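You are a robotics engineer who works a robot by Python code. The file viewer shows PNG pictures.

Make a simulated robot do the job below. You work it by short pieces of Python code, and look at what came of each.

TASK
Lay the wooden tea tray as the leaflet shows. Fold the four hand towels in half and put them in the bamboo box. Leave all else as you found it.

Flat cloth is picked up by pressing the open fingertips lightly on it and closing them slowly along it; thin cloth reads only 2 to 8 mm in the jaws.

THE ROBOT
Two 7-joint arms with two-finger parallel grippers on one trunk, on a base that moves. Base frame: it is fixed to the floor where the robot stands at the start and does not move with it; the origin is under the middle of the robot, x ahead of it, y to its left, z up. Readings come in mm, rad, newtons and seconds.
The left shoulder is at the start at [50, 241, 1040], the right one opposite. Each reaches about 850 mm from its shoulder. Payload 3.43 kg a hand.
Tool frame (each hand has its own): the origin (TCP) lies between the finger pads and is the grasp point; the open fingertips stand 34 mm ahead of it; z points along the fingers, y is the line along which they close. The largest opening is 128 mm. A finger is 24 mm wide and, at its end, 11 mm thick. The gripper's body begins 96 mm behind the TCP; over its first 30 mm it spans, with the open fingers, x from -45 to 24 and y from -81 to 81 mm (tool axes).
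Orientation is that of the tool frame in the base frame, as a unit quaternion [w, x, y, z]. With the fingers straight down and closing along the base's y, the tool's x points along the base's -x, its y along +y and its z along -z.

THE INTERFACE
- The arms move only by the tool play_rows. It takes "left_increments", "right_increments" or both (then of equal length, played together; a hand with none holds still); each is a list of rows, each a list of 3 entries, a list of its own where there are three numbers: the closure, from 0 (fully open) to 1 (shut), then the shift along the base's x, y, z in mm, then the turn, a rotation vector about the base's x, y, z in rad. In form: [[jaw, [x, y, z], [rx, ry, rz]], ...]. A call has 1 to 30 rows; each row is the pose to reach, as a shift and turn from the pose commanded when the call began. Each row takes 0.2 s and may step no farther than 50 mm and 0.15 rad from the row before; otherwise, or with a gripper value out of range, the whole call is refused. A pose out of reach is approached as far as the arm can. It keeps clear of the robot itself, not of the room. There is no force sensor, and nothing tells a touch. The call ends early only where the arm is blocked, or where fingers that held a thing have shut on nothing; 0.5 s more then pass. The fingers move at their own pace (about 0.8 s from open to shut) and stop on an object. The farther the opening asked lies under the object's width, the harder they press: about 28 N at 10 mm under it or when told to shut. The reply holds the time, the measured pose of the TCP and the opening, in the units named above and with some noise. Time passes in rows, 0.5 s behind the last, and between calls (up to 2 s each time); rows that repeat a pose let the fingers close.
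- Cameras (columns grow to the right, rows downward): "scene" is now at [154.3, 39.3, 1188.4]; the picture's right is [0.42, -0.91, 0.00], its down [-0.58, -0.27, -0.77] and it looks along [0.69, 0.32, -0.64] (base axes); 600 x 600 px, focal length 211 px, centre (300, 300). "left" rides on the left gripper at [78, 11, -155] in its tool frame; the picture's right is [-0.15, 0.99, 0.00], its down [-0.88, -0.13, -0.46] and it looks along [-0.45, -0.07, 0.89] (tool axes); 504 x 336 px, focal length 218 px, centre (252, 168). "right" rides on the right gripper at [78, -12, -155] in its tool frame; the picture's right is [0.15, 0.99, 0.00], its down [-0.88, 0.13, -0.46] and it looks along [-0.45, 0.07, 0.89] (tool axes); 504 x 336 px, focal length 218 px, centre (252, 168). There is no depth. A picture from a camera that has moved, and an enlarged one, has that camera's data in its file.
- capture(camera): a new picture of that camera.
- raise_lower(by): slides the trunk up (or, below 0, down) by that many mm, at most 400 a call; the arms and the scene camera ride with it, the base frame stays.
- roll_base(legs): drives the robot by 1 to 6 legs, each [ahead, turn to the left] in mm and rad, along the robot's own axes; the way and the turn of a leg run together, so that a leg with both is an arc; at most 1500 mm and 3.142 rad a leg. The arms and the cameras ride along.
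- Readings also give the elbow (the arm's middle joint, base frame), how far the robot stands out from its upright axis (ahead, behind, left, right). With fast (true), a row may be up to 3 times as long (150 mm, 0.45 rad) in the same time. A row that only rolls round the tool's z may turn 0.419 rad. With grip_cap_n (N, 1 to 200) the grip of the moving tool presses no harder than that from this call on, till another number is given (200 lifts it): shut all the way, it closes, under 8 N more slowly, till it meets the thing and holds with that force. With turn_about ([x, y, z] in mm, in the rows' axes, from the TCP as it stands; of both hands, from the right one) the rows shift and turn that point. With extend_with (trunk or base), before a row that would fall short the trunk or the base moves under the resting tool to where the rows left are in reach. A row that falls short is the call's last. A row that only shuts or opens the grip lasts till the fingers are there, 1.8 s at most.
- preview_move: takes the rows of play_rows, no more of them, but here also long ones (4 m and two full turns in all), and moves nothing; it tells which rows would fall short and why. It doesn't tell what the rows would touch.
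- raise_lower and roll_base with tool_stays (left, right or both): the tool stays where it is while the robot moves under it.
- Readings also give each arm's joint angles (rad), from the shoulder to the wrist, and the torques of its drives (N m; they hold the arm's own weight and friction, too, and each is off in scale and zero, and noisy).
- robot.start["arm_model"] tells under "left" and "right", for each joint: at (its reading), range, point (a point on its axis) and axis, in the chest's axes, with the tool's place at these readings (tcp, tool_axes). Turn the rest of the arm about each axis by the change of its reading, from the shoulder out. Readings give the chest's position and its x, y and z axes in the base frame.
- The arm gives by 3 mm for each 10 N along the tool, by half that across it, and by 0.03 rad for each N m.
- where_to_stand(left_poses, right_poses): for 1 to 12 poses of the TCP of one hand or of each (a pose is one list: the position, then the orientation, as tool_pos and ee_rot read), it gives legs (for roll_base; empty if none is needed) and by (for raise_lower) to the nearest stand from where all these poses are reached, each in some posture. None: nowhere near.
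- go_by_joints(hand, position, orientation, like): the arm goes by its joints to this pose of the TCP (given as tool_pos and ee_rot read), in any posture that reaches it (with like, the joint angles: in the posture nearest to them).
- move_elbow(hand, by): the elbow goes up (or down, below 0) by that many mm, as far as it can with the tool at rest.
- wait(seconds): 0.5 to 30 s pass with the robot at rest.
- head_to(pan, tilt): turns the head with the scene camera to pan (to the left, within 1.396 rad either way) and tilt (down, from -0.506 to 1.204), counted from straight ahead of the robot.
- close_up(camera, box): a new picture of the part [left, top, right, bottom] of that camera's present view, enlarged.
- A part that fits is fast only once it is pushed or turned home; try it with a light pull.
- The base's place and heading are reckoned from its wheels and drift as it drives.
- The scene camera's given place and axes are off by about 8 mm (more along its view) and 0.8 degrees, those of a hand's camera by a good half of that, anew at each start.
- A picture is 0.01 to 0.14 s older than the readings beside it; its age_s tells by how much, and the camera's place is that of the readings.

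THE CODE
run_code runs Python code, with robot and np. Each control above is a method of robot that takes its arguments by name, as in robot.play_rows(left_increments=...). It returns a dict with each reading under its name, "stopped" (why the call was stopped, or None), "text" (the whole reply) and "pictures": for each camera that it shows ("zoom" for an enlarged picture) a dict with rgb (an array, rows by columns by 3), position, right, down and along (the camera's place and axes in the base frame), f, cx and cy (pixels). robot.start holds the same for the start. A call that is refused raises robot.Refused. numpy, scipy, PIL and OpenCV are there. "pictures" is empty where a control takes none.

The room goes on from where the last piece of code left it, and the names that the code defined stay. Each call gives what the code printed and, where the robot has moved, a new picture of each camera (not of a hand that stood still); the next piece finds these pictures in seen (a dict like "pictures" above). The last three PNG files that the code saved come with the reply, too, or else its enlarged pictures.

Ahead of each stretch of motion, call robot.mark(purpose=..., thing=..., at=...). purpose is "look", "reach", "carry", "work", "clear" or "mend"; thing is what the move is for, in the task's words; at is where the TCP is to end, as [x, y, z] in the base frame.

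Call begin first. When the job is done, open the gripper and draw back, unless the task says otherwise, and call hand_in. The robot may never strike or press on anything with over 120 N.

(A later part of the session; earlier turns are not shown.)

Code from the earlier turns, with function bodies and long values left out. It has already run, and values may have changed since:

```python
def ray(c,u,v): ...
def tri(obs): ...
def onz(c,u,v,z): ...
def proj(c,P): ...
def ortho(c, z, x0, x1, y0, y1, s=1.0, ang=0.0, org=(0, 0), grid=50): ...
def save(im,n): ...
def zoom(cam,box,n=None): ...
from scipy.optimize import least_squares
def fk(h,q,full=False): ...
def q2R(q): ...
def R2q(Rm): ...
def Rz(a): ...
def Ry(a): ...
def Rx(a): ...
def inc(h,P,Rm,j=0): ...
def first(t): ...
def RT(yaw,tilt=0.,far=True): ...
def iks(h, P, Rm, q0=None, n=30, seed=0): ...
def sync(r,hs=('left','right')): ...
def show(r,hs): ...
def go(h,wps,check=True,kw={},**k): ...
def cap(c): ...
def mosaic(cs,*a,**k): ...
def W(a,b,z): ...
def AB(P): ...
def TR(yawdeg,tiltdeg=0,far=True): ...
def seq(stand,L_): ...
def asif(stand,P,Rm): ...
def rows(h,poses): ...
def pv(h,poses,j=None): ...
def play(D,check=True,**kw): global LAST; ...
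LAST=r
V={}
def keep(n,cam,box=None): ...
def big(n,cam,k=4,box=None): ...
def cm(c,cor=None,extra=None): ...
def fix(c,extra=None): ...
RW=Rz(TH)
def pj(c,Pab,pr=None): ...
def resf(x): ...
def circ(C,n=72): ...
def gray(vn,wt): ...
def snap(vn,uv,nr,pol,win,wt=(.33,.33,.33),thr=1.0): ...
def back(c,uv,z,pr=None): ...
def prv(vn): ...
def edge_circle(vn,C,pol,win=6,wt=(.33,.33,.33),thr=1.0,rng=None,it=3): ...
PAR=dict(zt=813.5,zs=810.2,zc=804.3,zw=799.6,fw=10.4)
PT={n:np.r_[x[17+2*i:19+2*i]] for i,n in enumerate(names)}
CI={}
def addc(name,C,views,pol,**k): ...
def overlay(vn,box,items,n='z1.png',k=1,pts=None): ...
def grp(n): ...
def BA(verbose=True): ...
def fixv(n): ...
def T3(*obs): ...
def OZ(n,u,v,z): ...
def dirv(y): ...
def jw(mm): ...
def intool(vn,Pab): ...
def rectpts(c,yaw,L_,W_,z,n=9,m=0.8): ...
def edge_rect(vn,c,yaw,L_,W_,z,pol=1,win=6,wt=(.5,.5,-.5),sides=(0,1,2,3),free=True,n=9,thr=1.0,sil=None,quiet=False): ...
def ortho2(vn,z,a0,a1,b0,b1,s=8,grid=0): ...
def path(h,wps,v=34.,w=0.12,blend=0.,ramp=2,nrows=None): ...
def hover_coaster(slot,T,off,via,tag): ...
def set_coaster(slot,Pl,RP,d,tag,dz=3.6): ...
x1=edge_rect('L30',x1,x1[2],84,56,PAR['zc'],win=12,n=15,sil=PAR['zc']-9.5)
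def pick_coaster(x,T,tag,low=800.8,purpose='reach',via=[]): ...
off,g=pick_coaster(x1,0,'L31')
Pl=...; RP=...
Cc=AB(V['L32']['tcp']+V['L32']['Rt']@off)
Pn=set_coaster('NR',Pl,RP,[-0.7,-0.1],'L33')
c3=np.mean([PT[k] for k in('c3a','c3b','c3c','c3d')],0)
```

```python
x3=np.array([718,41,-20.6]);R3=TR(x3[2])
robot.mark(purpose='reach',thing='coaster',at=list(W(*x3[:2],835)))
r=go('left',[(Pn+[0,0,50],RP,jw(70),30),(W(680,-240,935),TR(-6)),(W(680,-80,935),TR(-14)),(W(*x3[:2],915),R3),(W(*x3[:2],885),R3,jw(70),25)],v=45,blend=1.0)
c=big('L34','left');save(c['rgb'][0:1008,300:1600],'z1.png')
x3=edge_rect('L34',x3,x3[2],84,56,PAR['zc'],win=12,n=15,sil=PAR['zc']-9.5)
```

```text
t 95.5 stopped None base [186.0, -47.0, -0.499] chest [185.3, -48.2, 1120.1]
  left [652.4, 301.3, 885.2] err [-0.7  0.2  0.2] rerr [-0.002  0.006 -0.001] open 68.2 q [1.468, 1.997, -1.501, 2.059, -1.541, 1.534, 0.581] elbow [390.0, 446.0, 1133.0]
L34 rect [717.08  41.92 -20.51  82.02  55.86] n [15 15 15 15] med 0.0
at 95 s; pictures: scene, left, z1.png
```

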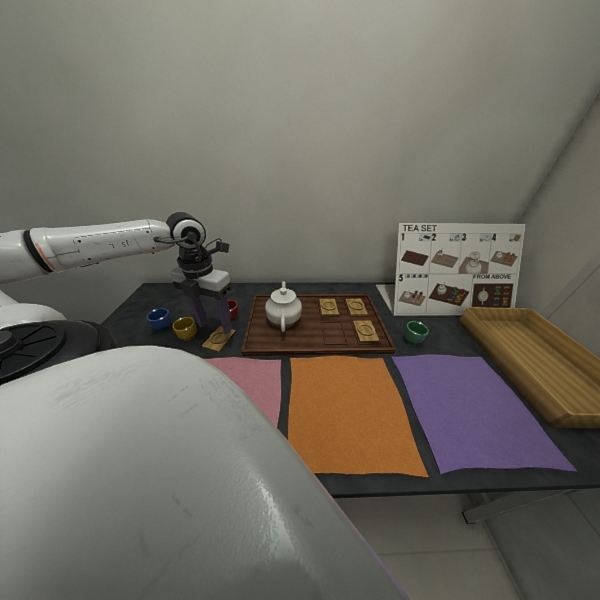

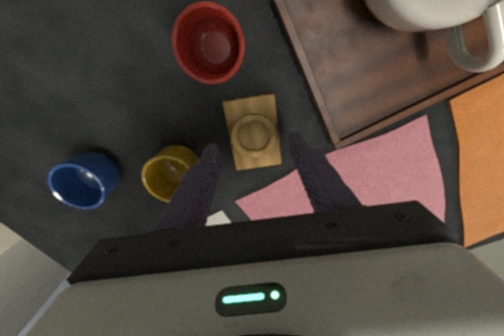

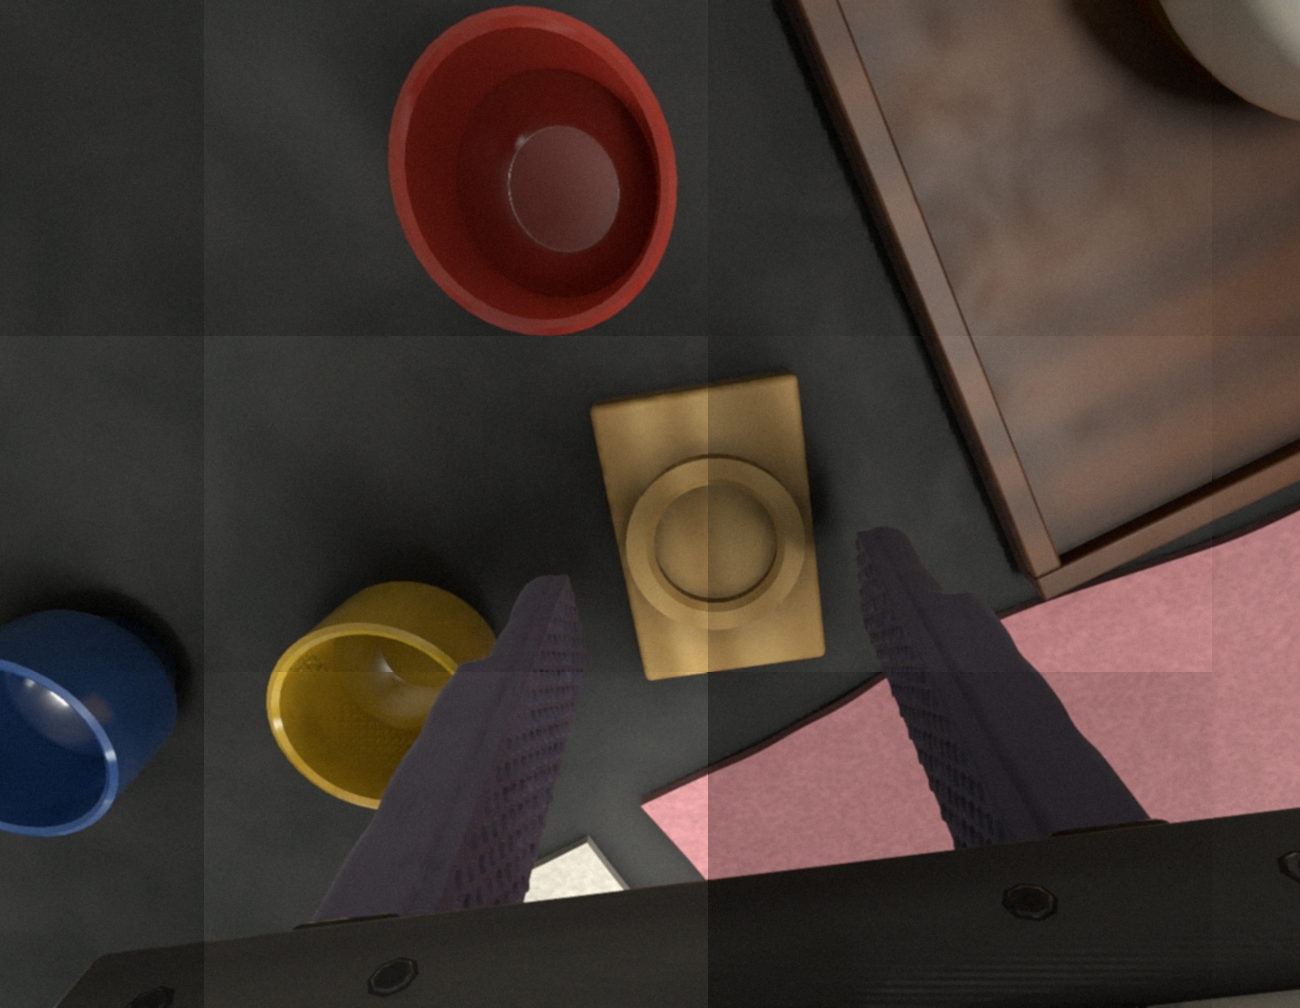

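```python
def coaster_z(vn,c,yaw,z):
    x=edge_rect(vn,c,yaw,83.7,55.75,z,win=16,n=21,sides=(1,2,3),quiet=True)
    cz=prv(vn)[0][2];z2=cz-(cz-z)*55.75/x[4]
    x=edge_rect(vn,c,yaw,83.7,55.75,z2,win=16,n=21,sides=(1,2,3),free=False,quiet=True)
    print(vn,'coaster',x[:3].round(2),'z',round(z2,2),'expected',round(z,2));return np.r_[x[:2],z2],x[2]
p,yw=coaster_z('L34',x3,x3[2],PAR['zc']);x3=np.r_[p[:2],yw]
addc('yellow',[731.4,135.2,852.3,28],['L34'],1,win=8,wt=(.5,.5,-.5),rng=(0,200))
edge_circle('L34',CI['red'],1,win=8,wt=(1,-.3,-.3))
off,g=pick_coaster(x3,0,'L35')
p,yw=coaster_z('L35',x3,x3[2],PAR['zc']);off=intool('L35',[p[0],p[1],PAR['zc']]);print(off)
Pl,RP,xh=hover_coaster('NL',0,off,[(W(714,40,885),TR(-20),None,18),(W(675,-60,928),TR(-10)),(W(675,-200,928),TR(-2))],'L36')
Cc=AB(V['L36']['tcp']+V['L36']['Rt']@off);p,yw=coaster_z('L36',Cc,0,Cc[2])
```

```text
L34 coaster [718.06  41.53 -20.54] z 808.94 expected 808.52
L34 [730.97 135.15 852.3   28.13] n 29 rms 0.04
L34 [812.18  30.69 852.35  28.07] n 72 rms 0.03
t 98.0 stopped None base [186.0, -47.0, -0.499] chest [185.3, -48.2, 1122.5]
  left [652.7, 301.8, 835.2] err [-0.2  0.1  0.4] rerr [-0.     0.004 -0.   ] open 55.4 q [1.463, 1.977, -1.674, 2.046, -1.625, 1.374, 0.592] elbow [396.0, 445.0, 1132.0]
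L35 rect [718.08  42.64 -20.55  83.74  55.77] n [21 21 17 15] med 0.01
[-1.000e-02 -8.900e-01  2.668e+01] 55.4
L35 coaster [718.11  42.63 -20.55] z 808.58 expected 808.52
[ 2.000e-02 -8.900e-01  2.668e+01]
t 102.1 stopped None base [186.0, -47.0, -0.499] chest [185.5, -48.3, 1120.4]
  left [787.7, -5.9, 857.8] err [ 0.4 -0.2 -0.3] rerr [0.001 0.004 0.001] open 55.2 q [1.436, 0.939, -1.461, 1.536, -1.646, 1.571, 1.475] elbow [634.0, 252.0, 1096.0]
L36 rect [ 7.3073e+02 -2.9317e+02  1.4000e-01  8.3880e+01  5.5560e+01] n [21 21 21 20] med 0.03
[ 730.72366408 -293.04056425  831.12261123] [ 730.53506666 -292.77275015]
L36 coaster [ 7.3026e+02 -2.9315e+02  1.1000e-01] z 830.53 expected 831.12
at 102 s; pictures: scene, left, z1.png, z2.png
```

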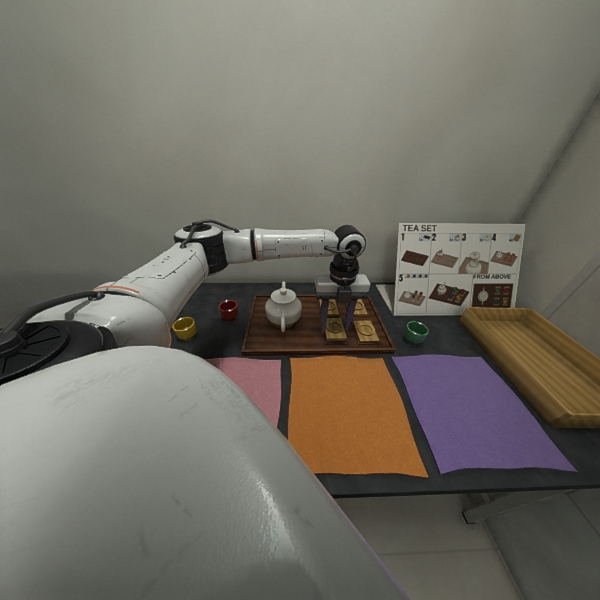

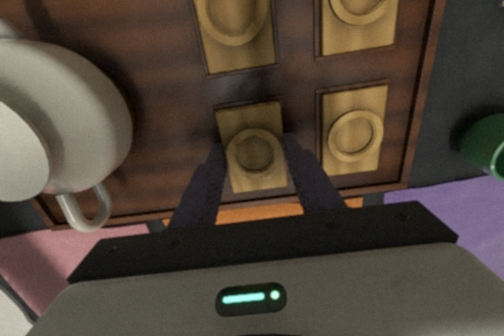

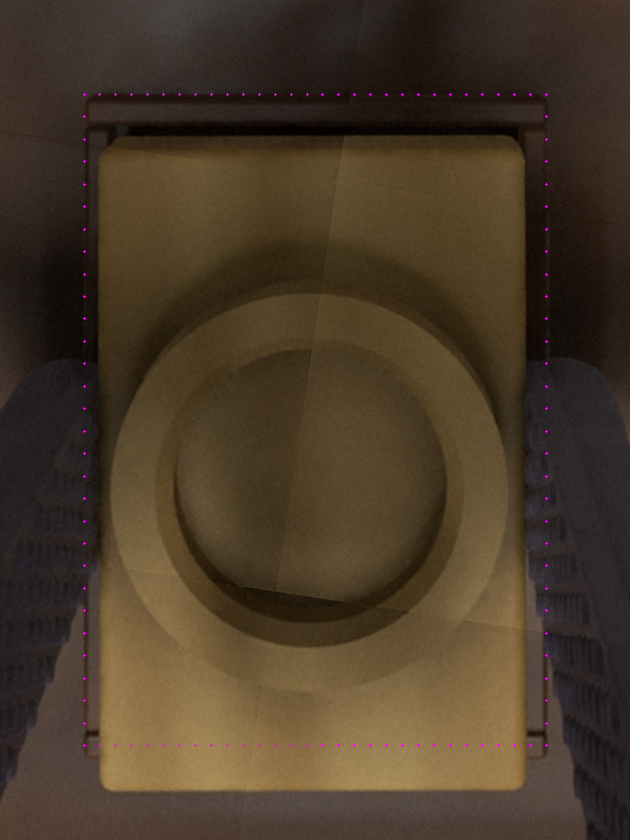

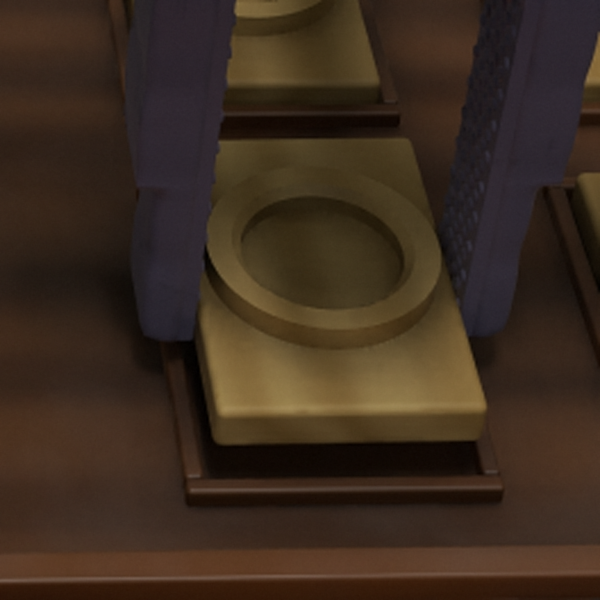

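```python
Pn=set_coaster('NL',Pl,RP,[-0.6,0.2],'L37',dz=3.2)
a,b=730.,-293.
for z in (825.4,):
    edge_circle('L37',[a,b,z,25.3],0,win=6,thr=.3);edge_circle('L37',[a,b,z,19.5],0,win=6,thr=.3)
    edge_circle('L37s',[a,b,z,25.3],0,win=4,thr=.3);edge_circle('L37s',[a,b,z,19.5],0,win=4,thr=.3)
C=CI['green']
keep('s37g','scene',[400,315,435,350])
overlay('s37g',[0,0,600,600],[circ([C[0],C[1],z,r_]) for z,r_ in((852.3,28),(822,27),(798.5,17))],'z1.png')
overlay('L37s',[0,0,600,600],[circ([a,b,z,r_]) for z,r_ in((825.4,25.3),(825.4,19.5))],'z3.png');
```

```text
t 102.8 stopped None base [186.0, -47.0, -0.499] chest [185.3, -48.2, 1120.4]
  left [786.9, -6.0, 851.1] err [ 0.2 -0.3  0.8] rerr [0.001 0.004 0.001] open 55.2 q [1.424, 0.939, -1.464, 1.538, -1.653, 1.557, 1.477] elbow [634.0, 252.0, 1093.0]
t 103.4 stopped None base [186.0, -47.0, -0.499] chest [185.4, -48.2, 1120.4]
  left [787.1, -5.8, 850.9] err [ 0.4 -0.1  0.1] rerr [0.001 0.004 0.001] open 68.2 q [1.424, 0.939, -1.464, 1.538, -1.655, 1.557, 1.475] elbow [634.0, 252.0, 1093.0]
L37 rect [ 7.3044e+02 -2.9329e+02  2.1000e-01  8.4000e+01  5.5820e+01] n [ 0 21 21 21] med 0.04
L37 [ 729.3  -293.2   825.4    25.29] n 72 rms 0.06
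L37 [ 729.28 -293.21  825.4    19.65] n 69 rms 0.06
L37s [ 729.83 -292.86  825.4    25.64] n 25 rms 0.25
L37s [ 730.09 -293.11  825.4    19.58] n 24 rms 0.22
at 103 s; pictures: scene, left, z2.png, z1.png, z3.png
```

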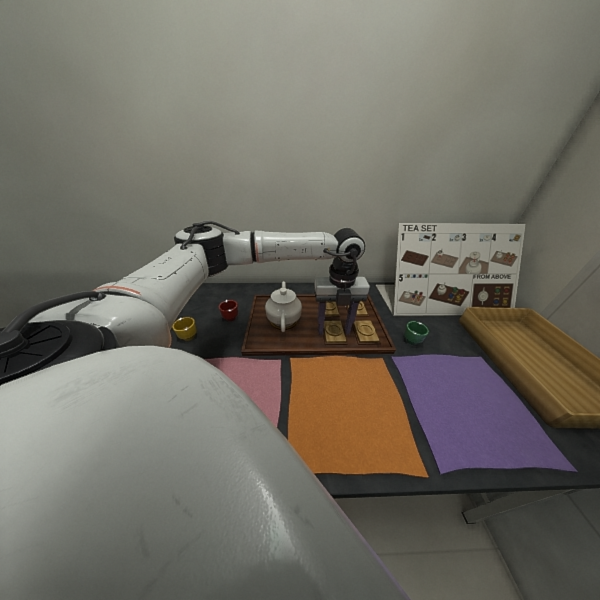

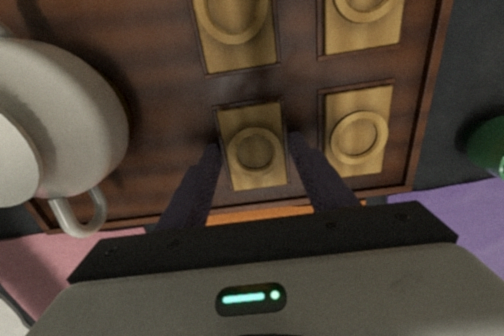

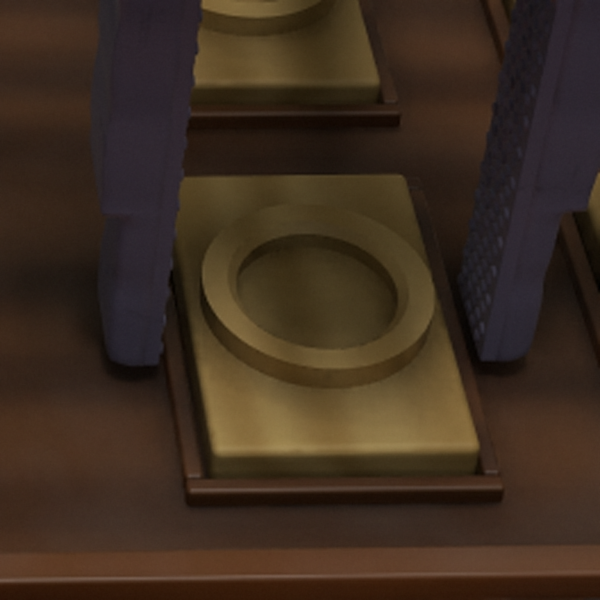

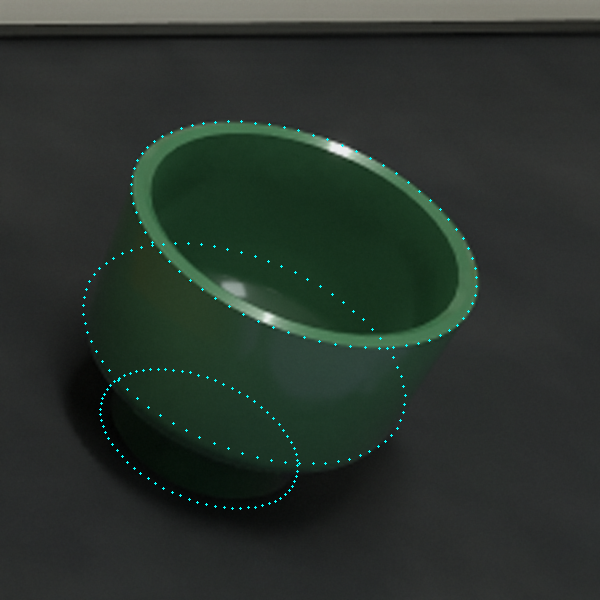

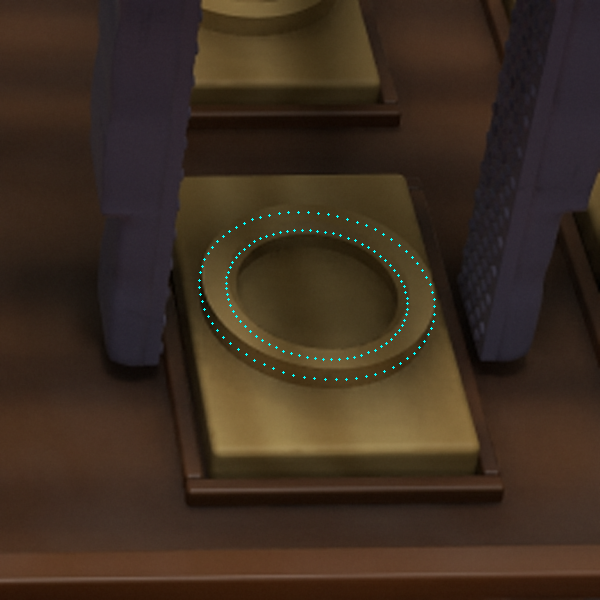

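```python
RING={'FL':np.array([845.4,-293.4]),'FR':np.array([845.4,-388.1]),'NL':np.array([730.2,-293.2]),'NR':np.array([730.1,-388.4])}
WT={'green':(-.3,1,-.3),'red':(1,-.3,-.3),'yellow':(.5,.5,-.5),'blue':(-.3,0,1)}
RGc=TR(-55,8);C=CI['green']
robot.mark(purpose='reach',thing='green cup',at=list(W(C[0],C[1],843)))
r=go('left',[(Pn+[0,0,50],RP,jw(72),30),(W(712,-440,915),TR(-40,6),jw(76)),(W(C[0],C[1],905),RGc,jw(76))],v=42,w=0.14,blend=1.0)
c=big('L38','left');save(c['rgb'][100:1008,400:1600],'z1.png')
E,Cg=edge_circle('L38',C,1,win=10,wt=WT['green'])
```

```text
t 106.2 stopped None base [186.0, -47.0, -0.499] chest [185.3, -48.1, 1120.4]
  left [847.7, -227.6, 904.9] err [-0.   0.4 -0.1] rerr [-0.    -0.002 -0.001] open 76.2 q [1.564, 0.201, -1.456, 0.675, -1.717, 1.506, 0.389] elbow [636.0, 27.0, 1121.0]
L38 [ 704.79 -522.4   852.22   28.04] n 72 rms 0.05
at 106 s; pictures: scene, left, z1.png
```

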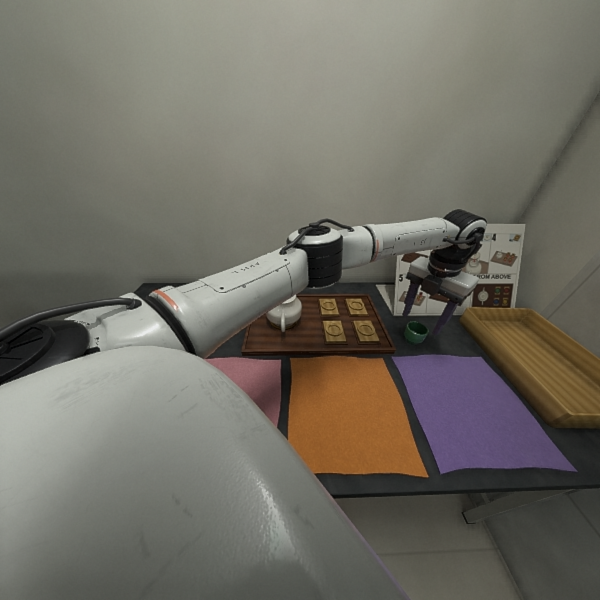

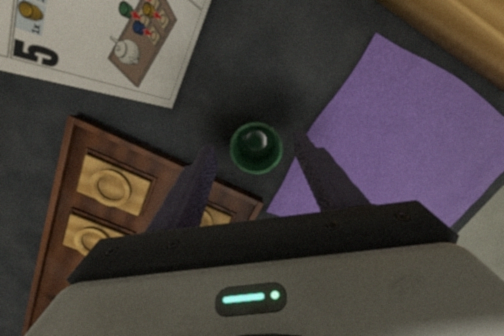

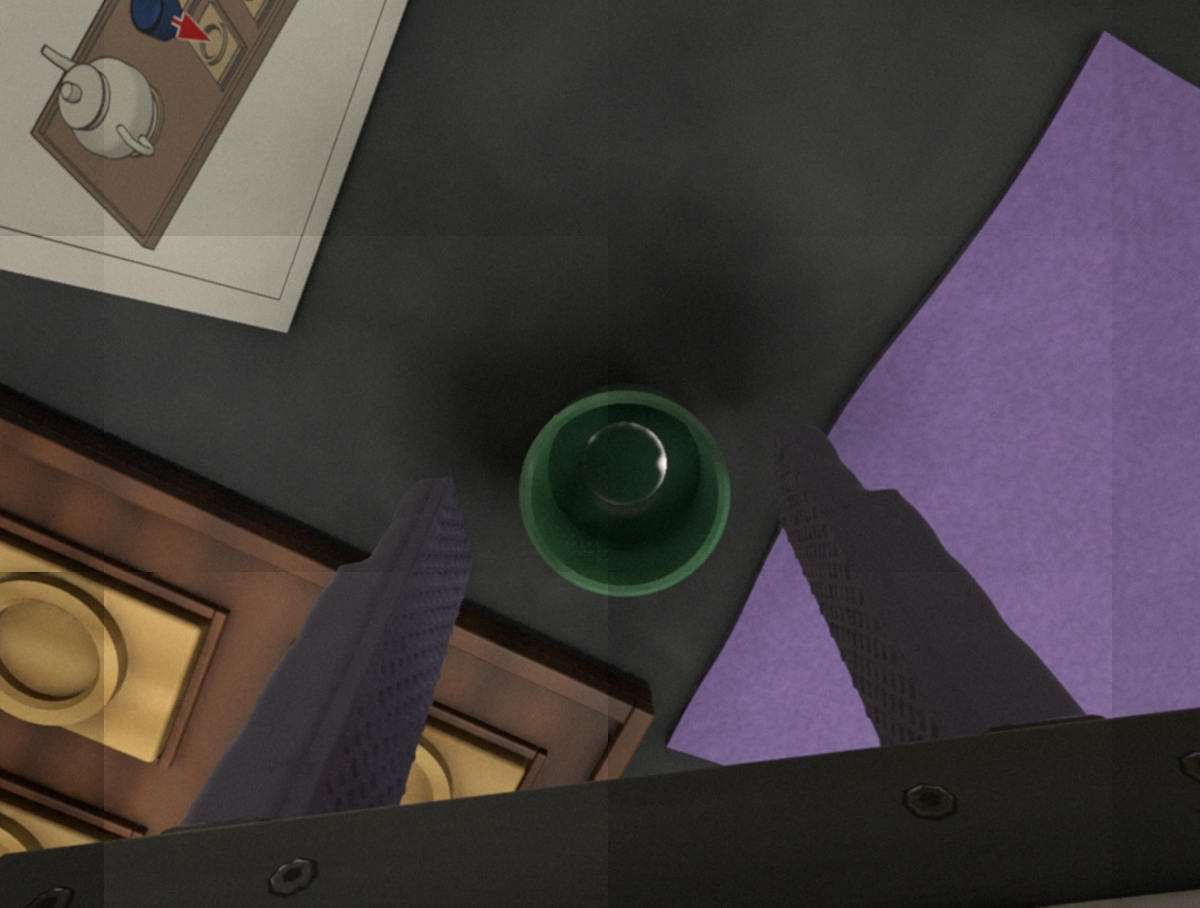

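```python
def cup_fit(vn,C,col,win=12):
    E,C2=edge_circle(vn,C,1,win=win,wt=WT[col])
    cz=prv(vn)[0][2];z2=cz-(cz-C2[2])*28.05/C2[3]
    Q,_=back(V[vn],E,z2,prv(vn))
    s=least_squares(lambda x:np.linalg.norm(Q[:,:2]-x[:2],axis=1)-x[2],C2[[0,1,3]],loss='cauchy',f_scale=.2)
    print('  by size:',s.x.round(2),round(z2,2));return C2,np.r_[s.x[:2],z2]
def pick_cup(col,C,yaw,T,tag):
    Rg=TR(yaw,T);g=C[:2]-8.5*np.tan(np.radians(T))*dirv(yaw);G=W(*g,845)
    robot.mark(purpose='reach',thing=col+' cup',at=list(G))
    r=play({'left':path('left',[(G,Rg,jw(72))],v=22)+[(G,Rg,jw(38))]},grip_cap_n=15)
    assert 51<r['left_opening']<58
    big(tag,'left',box=[126,84,378,252]);C2,_=cup_fit(tag,[C[0],C[1],852.3,28],col)
    off=intool(tag,C2[:3]);print(off);return off,g
def hover_cup(col,slot,yaw,T,off,via,tag):
    RP=TR(yaw,T);Pl=W(*RING[slot],852.3+21.9)-RP@off
    robot.mark(purpose='carry',thing=col+' cup',at=list(Pl))
    r=go('left',via+[(Pl+[0,0,45],RP),(Pl+[0,0,13],RP,None,16)],v=33,w=0.12,blend=1.1)
    c=big(tag,'left');save(c['rgb'][100:1008,400:1600],'z1.png')
    Cc=AB(c['tcp']+c['Rt']@off);print('expected',Cc.round(2),'ring',RING[slot])
    C2,C3=cup_fit(tag,[*Cc,28],col)
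    a,b=RING[slot];u,v=pj(V['s3'],[a,b,850])[0];keep(tag+'s','scene',[u-24,v-24,u+24,v+24])
    overlay(tag+'s',[0,0,600,600],[circ([a,b,827.4,25],36),circ([*Cc,28],36)],'z2.png')
    try: edge_circle(tag+'s',[*Cc,28],1,win=8,wt=WT[col])
    except Exception as e: print(e)
    return Pl,RP,C2
off,g=pick_cup('green',Cg,-55,8,'L39')
Pl,RP,C2=hover_cup('green','FL',-30,8,off,[(W(g[0]+2,g[1]+3,895),RGc,None,18),(W(780,-400,918),TR(-42,8))],'L40')
```

```text
t 108.8 stopped None base [186.0, -47.0, -0.499] chest [185.4, -48.2, 1120.4]
  left [846.2, -227.5, 844.8] err [ 0.  -0.2 -0.2] rerr [ 0.    -0.001 -0.001] open 54.9 q [1.47, 0.201, -1.48, 0.675, -1.744, 1.408, 0.396] elbow [634.0, 28.0, 1091.0]
L39 [ 705.12 -522.01  852.3    28.05] n 56 rms 0.06
  by size: [ 705.12 -522.01   28.05] 852.3
[ 1.95 -0.64 -7.3 ]
t 112.2 stopped None base [186.0, -47.0, -0.499] chest [185.5, -48.2, 1120.4]
  left [893.5, 36.2, 879.2] err [ 0.4  0.1 -0.5] rerr [0.003 0.005 0.   ] open 54.9 q [1.478, 0.902, -1.436, 1.203, -1.728, 1.501, 0.651] elbow [638.0, 241.0, 1104.0]
expected [ 845.81 -293.52  886.7 ] ring [ 845.4 -293.4]
L40 [ 846.14 -293.61  886.7    28.04] n 58 rms 0.1
  by size: [ 846.12 -293.59   28.05] 886.64
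L40s [ 846.65 -293.55  886.7    27.74] n 53 rms 0.17
at 112 s; pictures: scene, left, z1.png, z2.png
```

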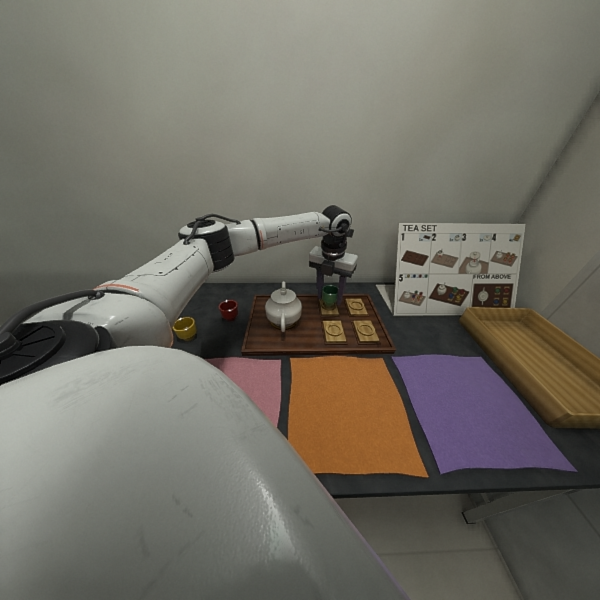

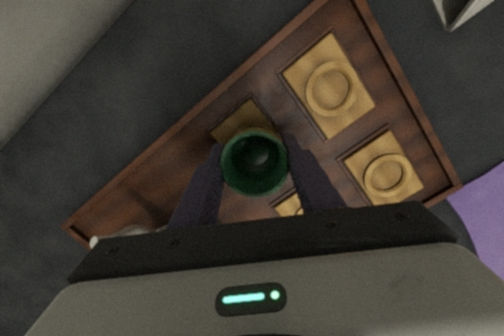

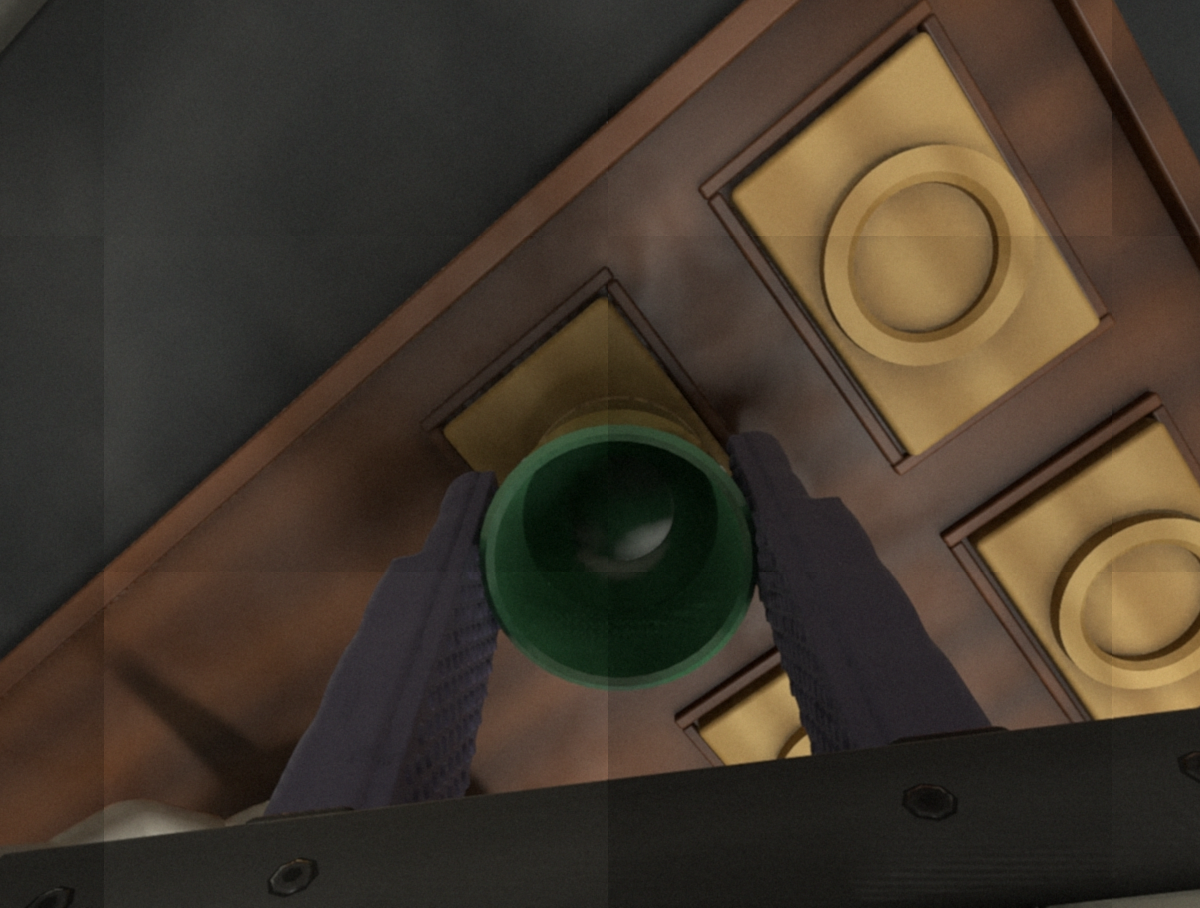

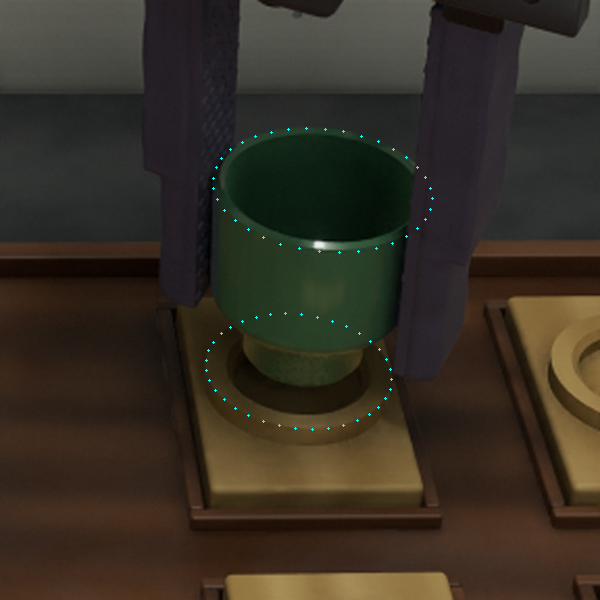

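```python
def set_cup(col,slot,Pl,RP,C2,tag):
    d=RING[slot]-C2[:2];assert np.abs(d).max()<3
    Pn=Pl+RW@np.r_[d*0.85,-0.7]
    r=play({'left':path('left',[(Pn,RP)],v=5,ramp=0)})
    e=r['left_tool_pos'][2]-Pn[2];assert e<2.2,e
    robot.mark(purpose='clear',thing=col+' cup',at=list(Pn+[0,0,70]))
    r=play({'left':[(Pn+[0,0,0.5],RP,jw(68))]})
    big(tag,'left',box=[126,84,378,252]);cup_fit(tag,[*RING[slot],874.2,28],col)
    a,b=RING[slot];u,v=pj(V['s3'],[a,b,850])[0];save(keep(tag+'s','scene',[u-24,v-24,u+24,v+24])['rgb'],'z3.png')
    return Pn
Pn=set_cup('green','FL',Pl,RP,C2,'L41')
```

```text
t 113.2 stopped None base [185.9, -47.1, -0.499] chest [184.9, -48.3, 1120.7]
  left [892.9, 35.5, 867.8] err [ 0.4 -0.6  1.8] rerr [0.001 0.003 0.   ] open 54.9 q [1.475, 0.904, -1.473, 1.203, -1.716, 1.461, 0.656] elbow [638.0, 242.0, 1103.0]
t 114.0 stopped None base [186.0, -47.0, -0.499] chest [185.3, -48.2, 1120.6]
  left [892.8, 35.7, 866.6] err [ 0.3 -0.4  0.1] rerr [0.001 0.003 0.   ] open 67.9 q [1.473, 0.906, -1.475, 1.204, -1.717, 1.461, 0.658] elbow [638.0, 242.0, 1102.0]
L41 [ 844.44 -294.07  874.2    28.17] n 60 rms 0.07
  by size: [ 844.64 -294.22   28.05] 874.93
at 114 s; pictures: scene, left, z3.png
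```

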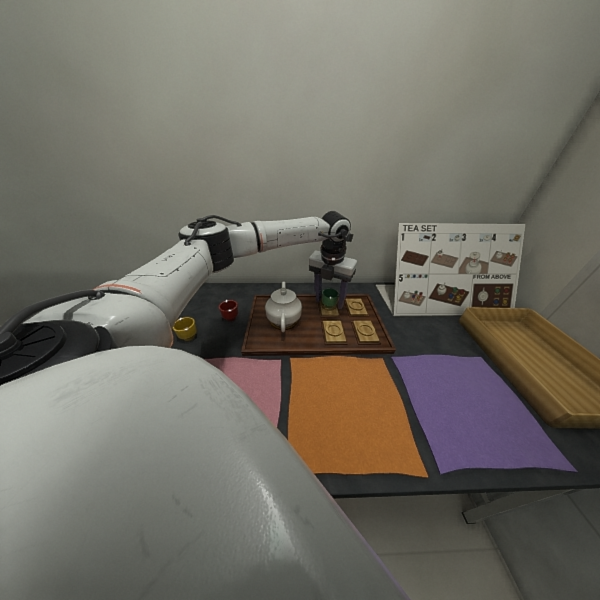

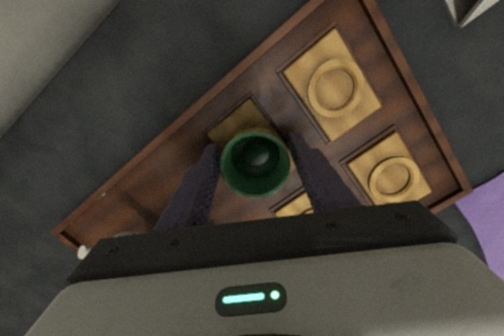

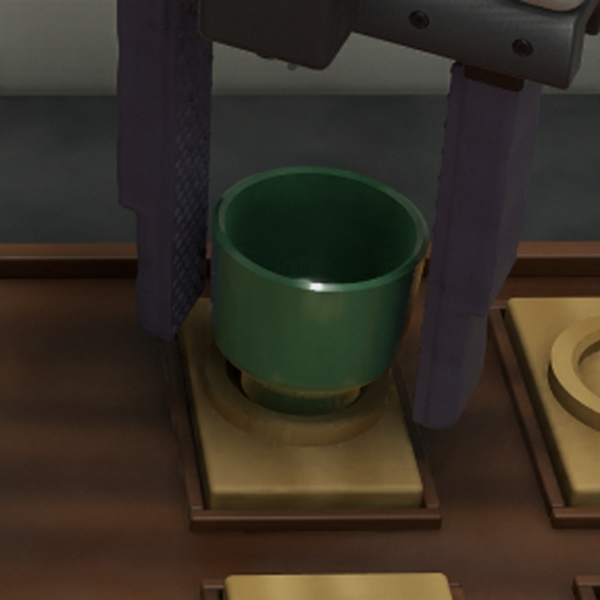

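```python
C=CI['red'];Rr=TR(-15,7)
robot.mark(purpose='reach',thing='red cup',at=list(W(C[0],C[1],845)))
r=go('left',[(Pn+[0,0,65],RP,jw(70),30),(W(850,-230,985),TR(-26,8)),(W(840,-70,985),TR(-20,7),jw(76)),(W(C[0],C[1]-3,935),Rr),(W(C[0],C[1],903),Rr,jw(76),25)],v=45,blend=0.9)
c=big('L42','left');save(c['rgb'][100:1008,400:1600],'z1.png')
Cr,_=cup_fit('L42',C,'red')
```

```text
t 117.2 stopped None base [186.0, -47.0, -0.499] chest [185.4, -48.2, 1119.3]
  left [744.6, 326.5, 902.6] err [-0.3  0.4 -0.4] rerr [ 0.003 -0.002 -0.005] open 76.9 q [1.581, 1.84, -1.524, 1.787, -1.63, 1.524, 0.56] elbow [438.0, 435.0, 1120.0]
L42 [812.37  30.66 852.35  28.06] n 72 rms 0.04
  by size: [812.4   30.65  28.05] 852.45
at 117 s; pictures: scene, left, z1.png
```

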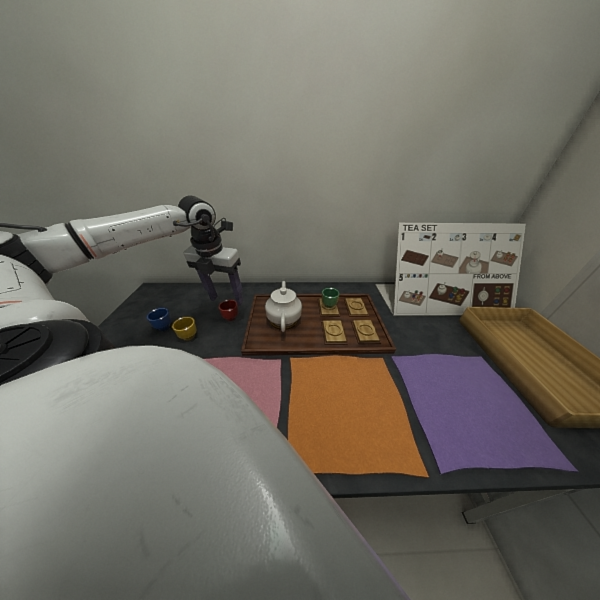

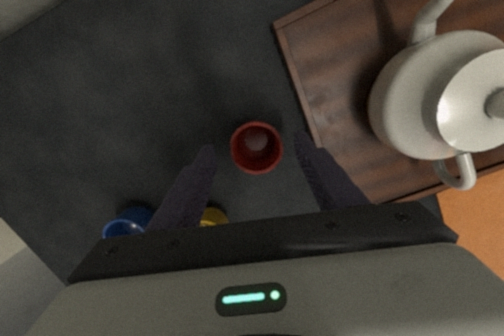

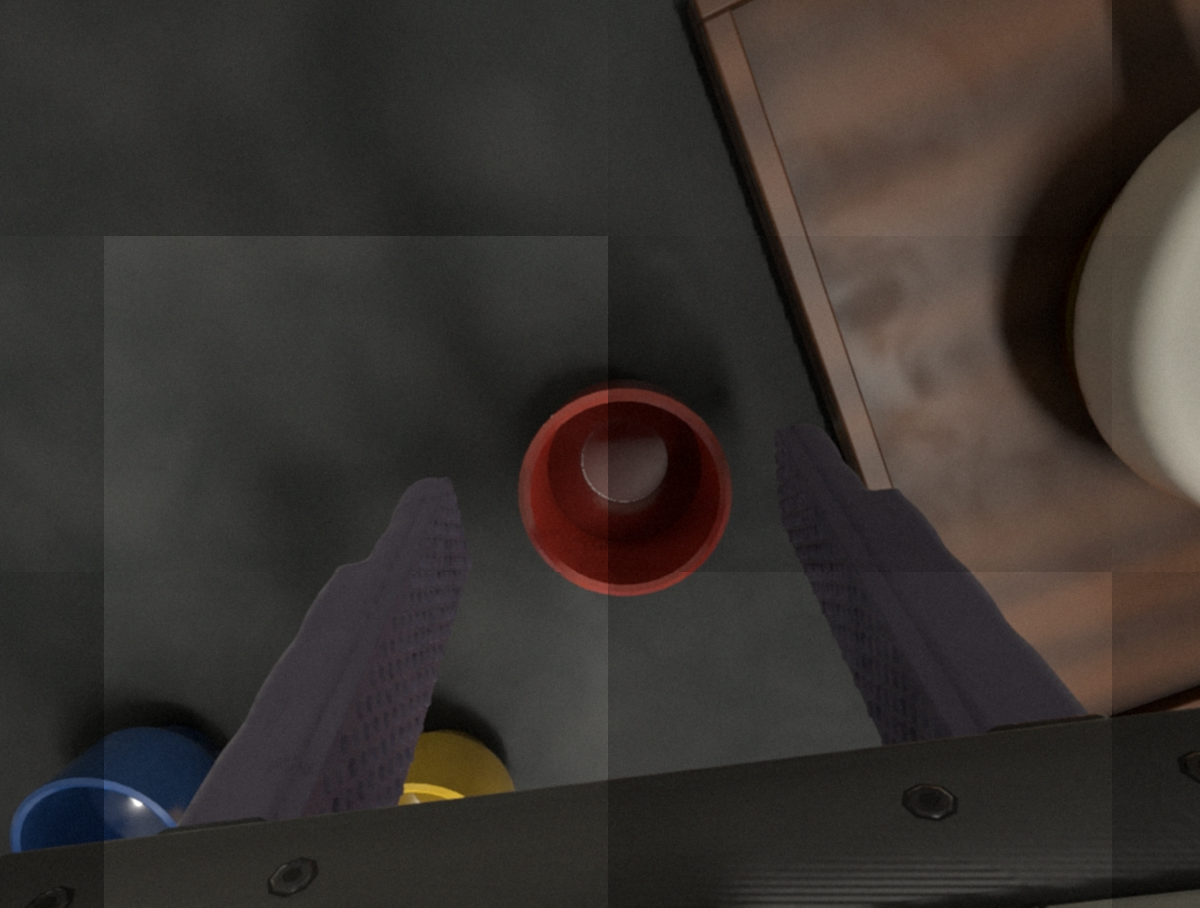

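```python
def hover_cup(col,slot,yaw,T,off,via,tag):
    RP=TR(yaw,T);Pl=W(*RING[slot],852.3+22.6)-RP@off
    robot.mark(purpose='carry',thing=col+' cup',at=list(Pl))
    r=go('left',via+[(Pl+[0,0,68],RP),(Pl+[0,0,13],RP,None,18)],v=33,w=0.12,blend=0.9)
    c=big(tag,'left');save(c['rgb'][100:1008,400:1600],'z1.png')
    Cc=AB(c['tcp']+c['Rt']@off);print('expected',Cc.round(2),'ring',RING[slot])
    C2,C3=cup_fit(tag,[*Cc,28],col)
    a,b=RING[slot];u,v=pj(V['s3'],[a,b,850])[0];keep(tag+'s','scene',[u-24,v-24,u+24,v+24])
    overlay(tag+'s',[0,0,600,600],[circ([a,b,827.4,25],36),circ([*Cc,28],36)],'z2.png')
    return Pl,RP,C2
off,g=pick_cup('red',Cr,-15,7,'L43')
Pl,RP,C2=hover_cup('red','FR',-30,7,off,[(W(g[0]+3,g[1],905),Rr,None,20),(W(855,-60,985),TR(-20,7)),(W(862,-220,985),TR(-25,7)),(W(850,-350,965),TR(-29,7))],'L44')
```

```text
t 120.1 stopped None base [186.0, -47.0, -0.499] chest [185.4, -48.2, 1119.3]
  left [743.9, 325.8, 844.9] err [ 0.2 -0.2 -0.1] rerr [ 0.005 -0.002 -0.005] open 54.3 q [1.497, 1.831, -1.642, 1.785, -1.656, 1.325, 0.579] elbow [440.0, 435.0, 1122.0]
L43 [812.38  31.11 852.3   28.05] n 60 rms 0.1
  by size: [812.38  31.11  28.05] 852.31
[ 1.61 -0.66 -7.25]
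t 125.1 stopped None base [186.0, -47.1, -0.499] chest [185.4, -48.2, 1119.9]
  left [928.3, -51.6, 880.5] err [ 0.3  0.4 -0. ] rerr [-0.003  0.002  0.004] open 54.0 q [1.524, 0.534, -1.459, 0.721, -1.723, 1.492, 0.545] elbow [656.0, 128.0, 1109.0]
expected [ 845.86 -387.79  887.89] ring [ 845.4 -388.1]
L44 [ 844.44 -386.97  887.89   27.5 ] n 20 rms 0.21
  by size: [ 843.46 -386.22   28.06] 884.61
at 125 s; pictures: scene, left, z1.png, z2.png
```

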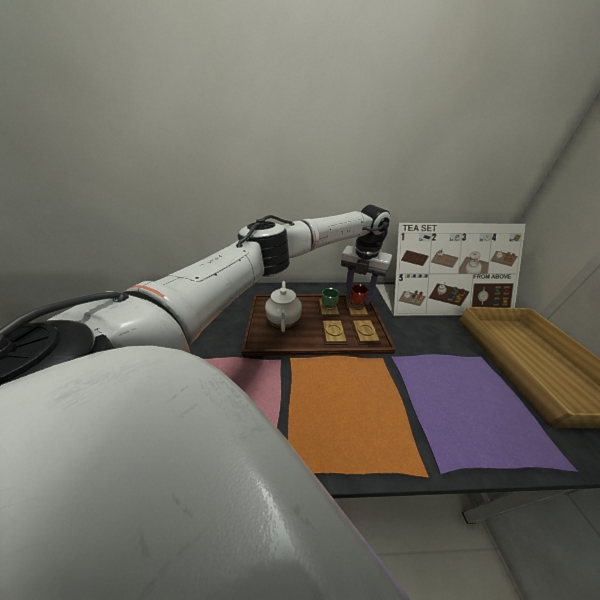

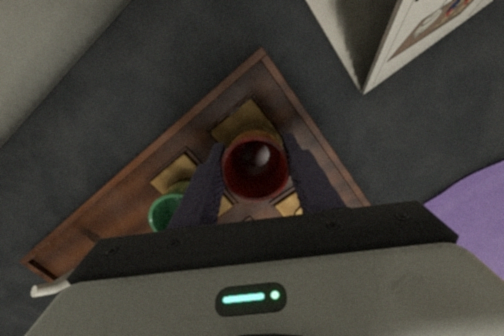

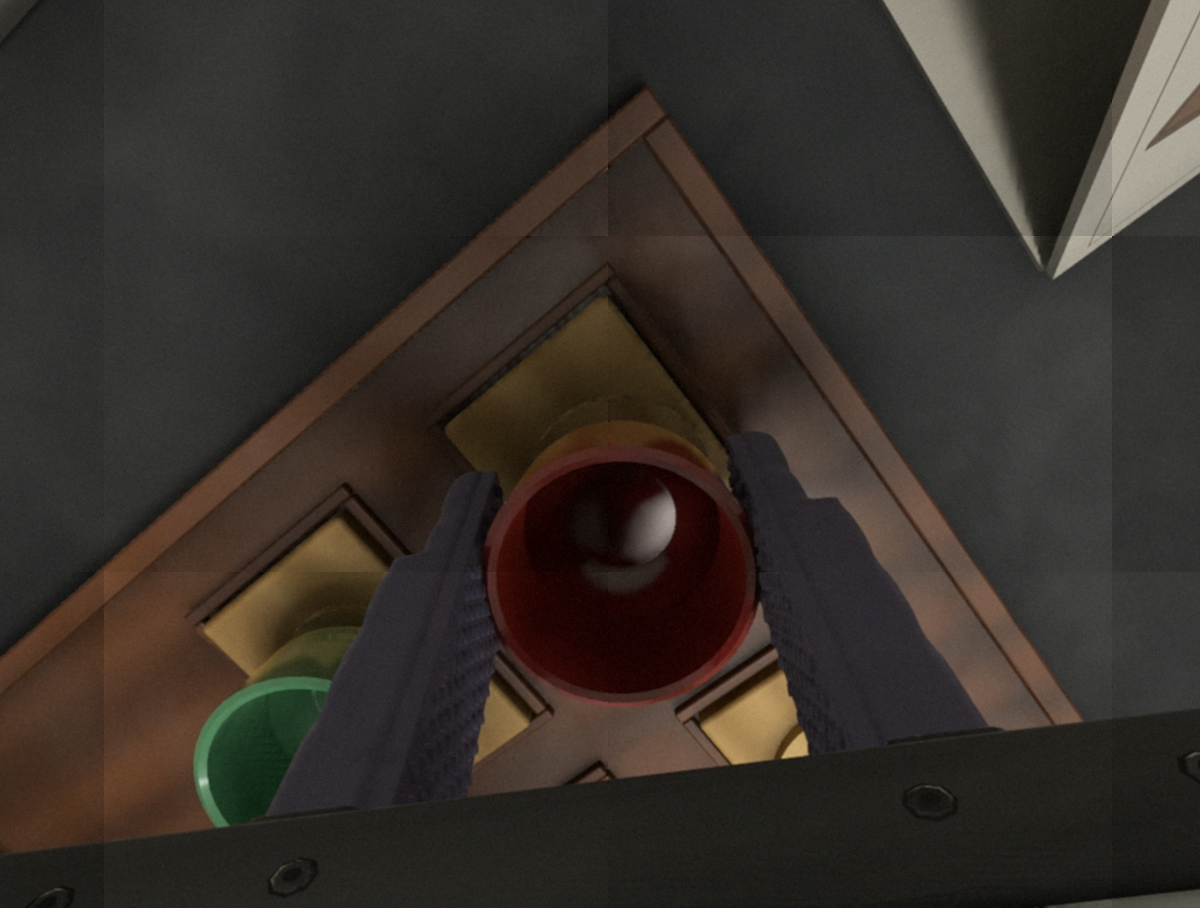

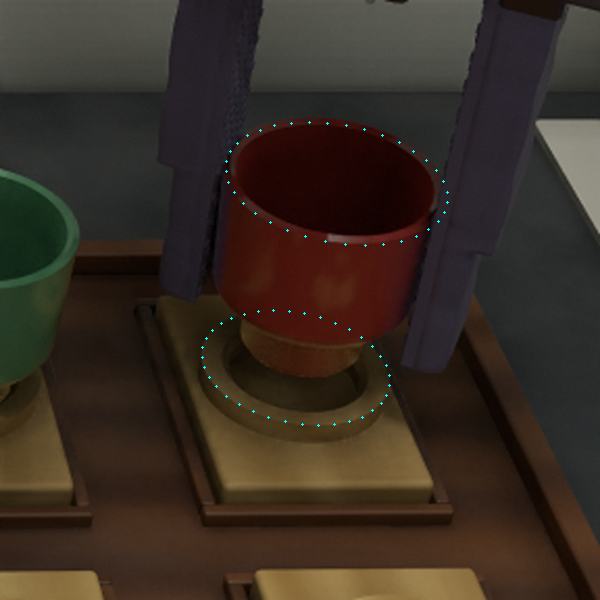

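```python
def rim3d(obs,x0,r0):
    # x: centre a,b,z, tilt vector (na,nb)
    def f(x):
        n=np.array([x[3],x[4],1.]);n/=np.linalg.norm(n);out=[]
        for vn,E in obs:
            c=V[vn];p,Rc=prv(vn);p=AB(p)
            d=(np.c_[(E[:,0]-c['cx'])/c['f'],(E[:,1]-c['cy'])/c['f'],np.ones(len(E))]@Rc.T)@RW
            t=((x[:3]-p)@n)/(d@n);Q=p+d*t[:,None]
            out.append(np.linalg.norm(Q-x[:3],axis=1)-r0)
        return np.concatenate(out)
    s=least_squares(f,np.r_[x0,0,0],loss='cauchy',f_scale=.2);x=s.x;n=np.array([x[3],x[4],1.]);n/=np.linalg.norm(n)
    print('rim',x[:3].round(2),'tilt deg',np.degrees(x[3:]).round(1),'med',np.median(np.abs(s.fun)).round(2),'foot',(x[:3]-n*53.8).round(2));return x[:3]-n*53.8,n
E0,Ci=edge_circle('L42',[812.4,30.66,852.35,25],-1,win=5,wt=(.33,.33,.33))
Cq=np.r_[back(V['L44'],np.array([[1021,676.]]),887.9,prv('L44'))[0][0],Ci[3]]
E1,_=edge_circle('L44',Cq,-1,win=9,it=1);E2,_=edge_circle('L44s',[845.5,-387.7,887.9,Ci[3]],-1,win=8,it=1,thr=.4)
ft,n=rim3d([('L44',E1),('L44s',E2)],Cq[:3],Ci[3])
overlay('L44',[860,500,1180,830],[],'z1.png',k=2,pts=E1);overlay('L44s',[180,90,480,420],[],'z2.png',k=2,pts=E2);
```

```text
L42 [812.34  30.67 852.35  24.82] n 70 rms 0.07
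L44 [ 842.98 -386.02  887.9    25.07] n 72 rms 0.11
L44s [ 847.22 -387.69  887.9    25.37] n 69 rms 0.33
rim [ 843.68 -386.41  890.26] tilt deg [-0.7  1.2] med 0.07 foot [ 844.31 -387.54  836.48]
at 125 s; pictures: z1.png, z2.png
```

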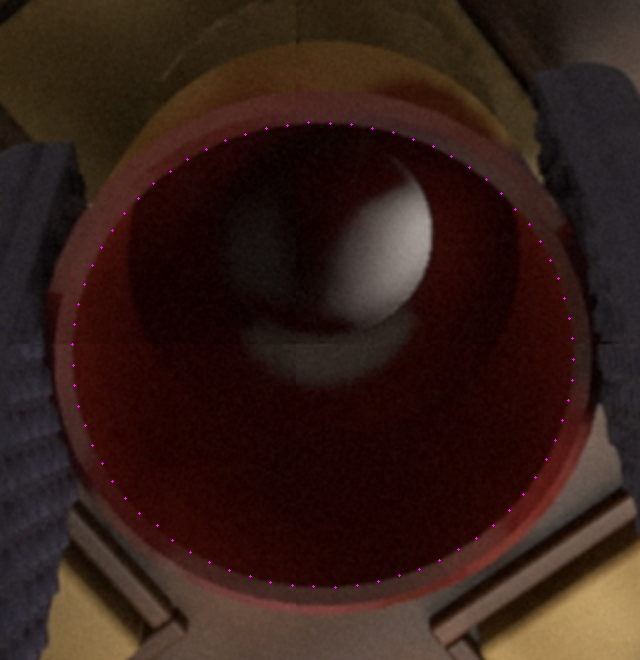

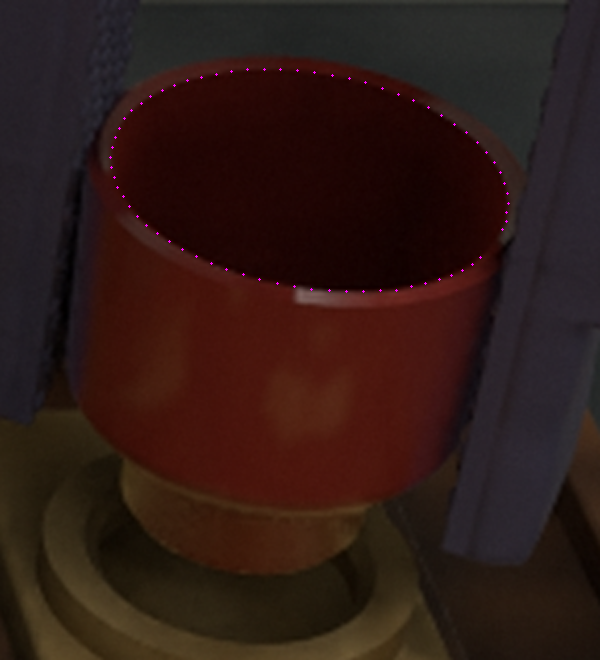

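```python
def set_cup2(col,slot,RP,ft,tag):
    d=np.r_[RING[slot],821.1]-ft;assert np.abs(d[:2]).max()<5
    P0_=np.array(LAST['left_tool_pos']);Pn=P0_+RW@(d+[0,0,-0.6]);Pm=Pn+[0,0,8]
    r=play({'left':path('left',[(Pm,RP),(Pn,RP)],v=5,ramp=0)})
    e=r['left_tool_pos'][2]-Pn[2];assert e<2.5,e
    robot.mark(purpose='clear',thing=col+' cup',at=list(Pn+[0,0,70]))
    r=play({'left':[(Pn+[0,0,0.5],RP,jw(68))]})
    big(tag,'left',box=[126,84,378,252])
    a,b=RING[slot];u,v=pj(V['s3'],[a,b,850])[0];save(keep(tag+'s','scene',[u-24,v-24,u+24,v+24])['rgb'],'z3.png')
    cup3d(tag,[a,b,874.9])
    return Pn
def cup3d(tag,c):
    E1,_=edge_circle(tag,[*c,24.82],-1,win=18,it=2);E2,_=edge_circle(tag+'s',[*c,24.82],-1,win=8,it=2,thr=.4)
    return rim3d([(tag,E1),(tag+'s',E2)],np.array(c),24.82)
Pn=set_cup2('red','FR',RP,ft,'L45')
```

```text
t 126.2 stopped None base [186.0, -47.0, -0.499] chest [185.1, -48.2, 1119.9]
  left [929.2, -51.6, 866.0] err [-0.3  0.1  1.5] rerr [-0.003  0.002  0.004] open 54.0 q [1.499, 0.527, -1.461, 0.705, -1.724, 1.466, 0.536] elbow [655.0, 126.0, 1102.0]
t 127.0 stopped None base [185.9, -47.0, -0.499] chest [185.3, -48.2, 1119.9]
  left [929.1, -51.6, 864.8] err [-0.4  0.1 -0.2] rerr [-0.003  0.002  0.004] open 68.0 q [1.497, 0.527, -1.463, 0.707, -1.726, 1.464, 0.538] elbow [655.0, 126.0, 1102.0]
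L45 [ 844.78 -387.75  874.9    24.93] n 68 rms 0.06
L45s [ 846.04 -388.11  874.9    24.88] n 72 rms 0.08
rim [ 845.02 -387.81  875.59] tilt deg [-0.  0.] med 0.07 foot [ 845.05 -387.83  821.79]
at 127 s; pictures: scene, left, z3.png
```

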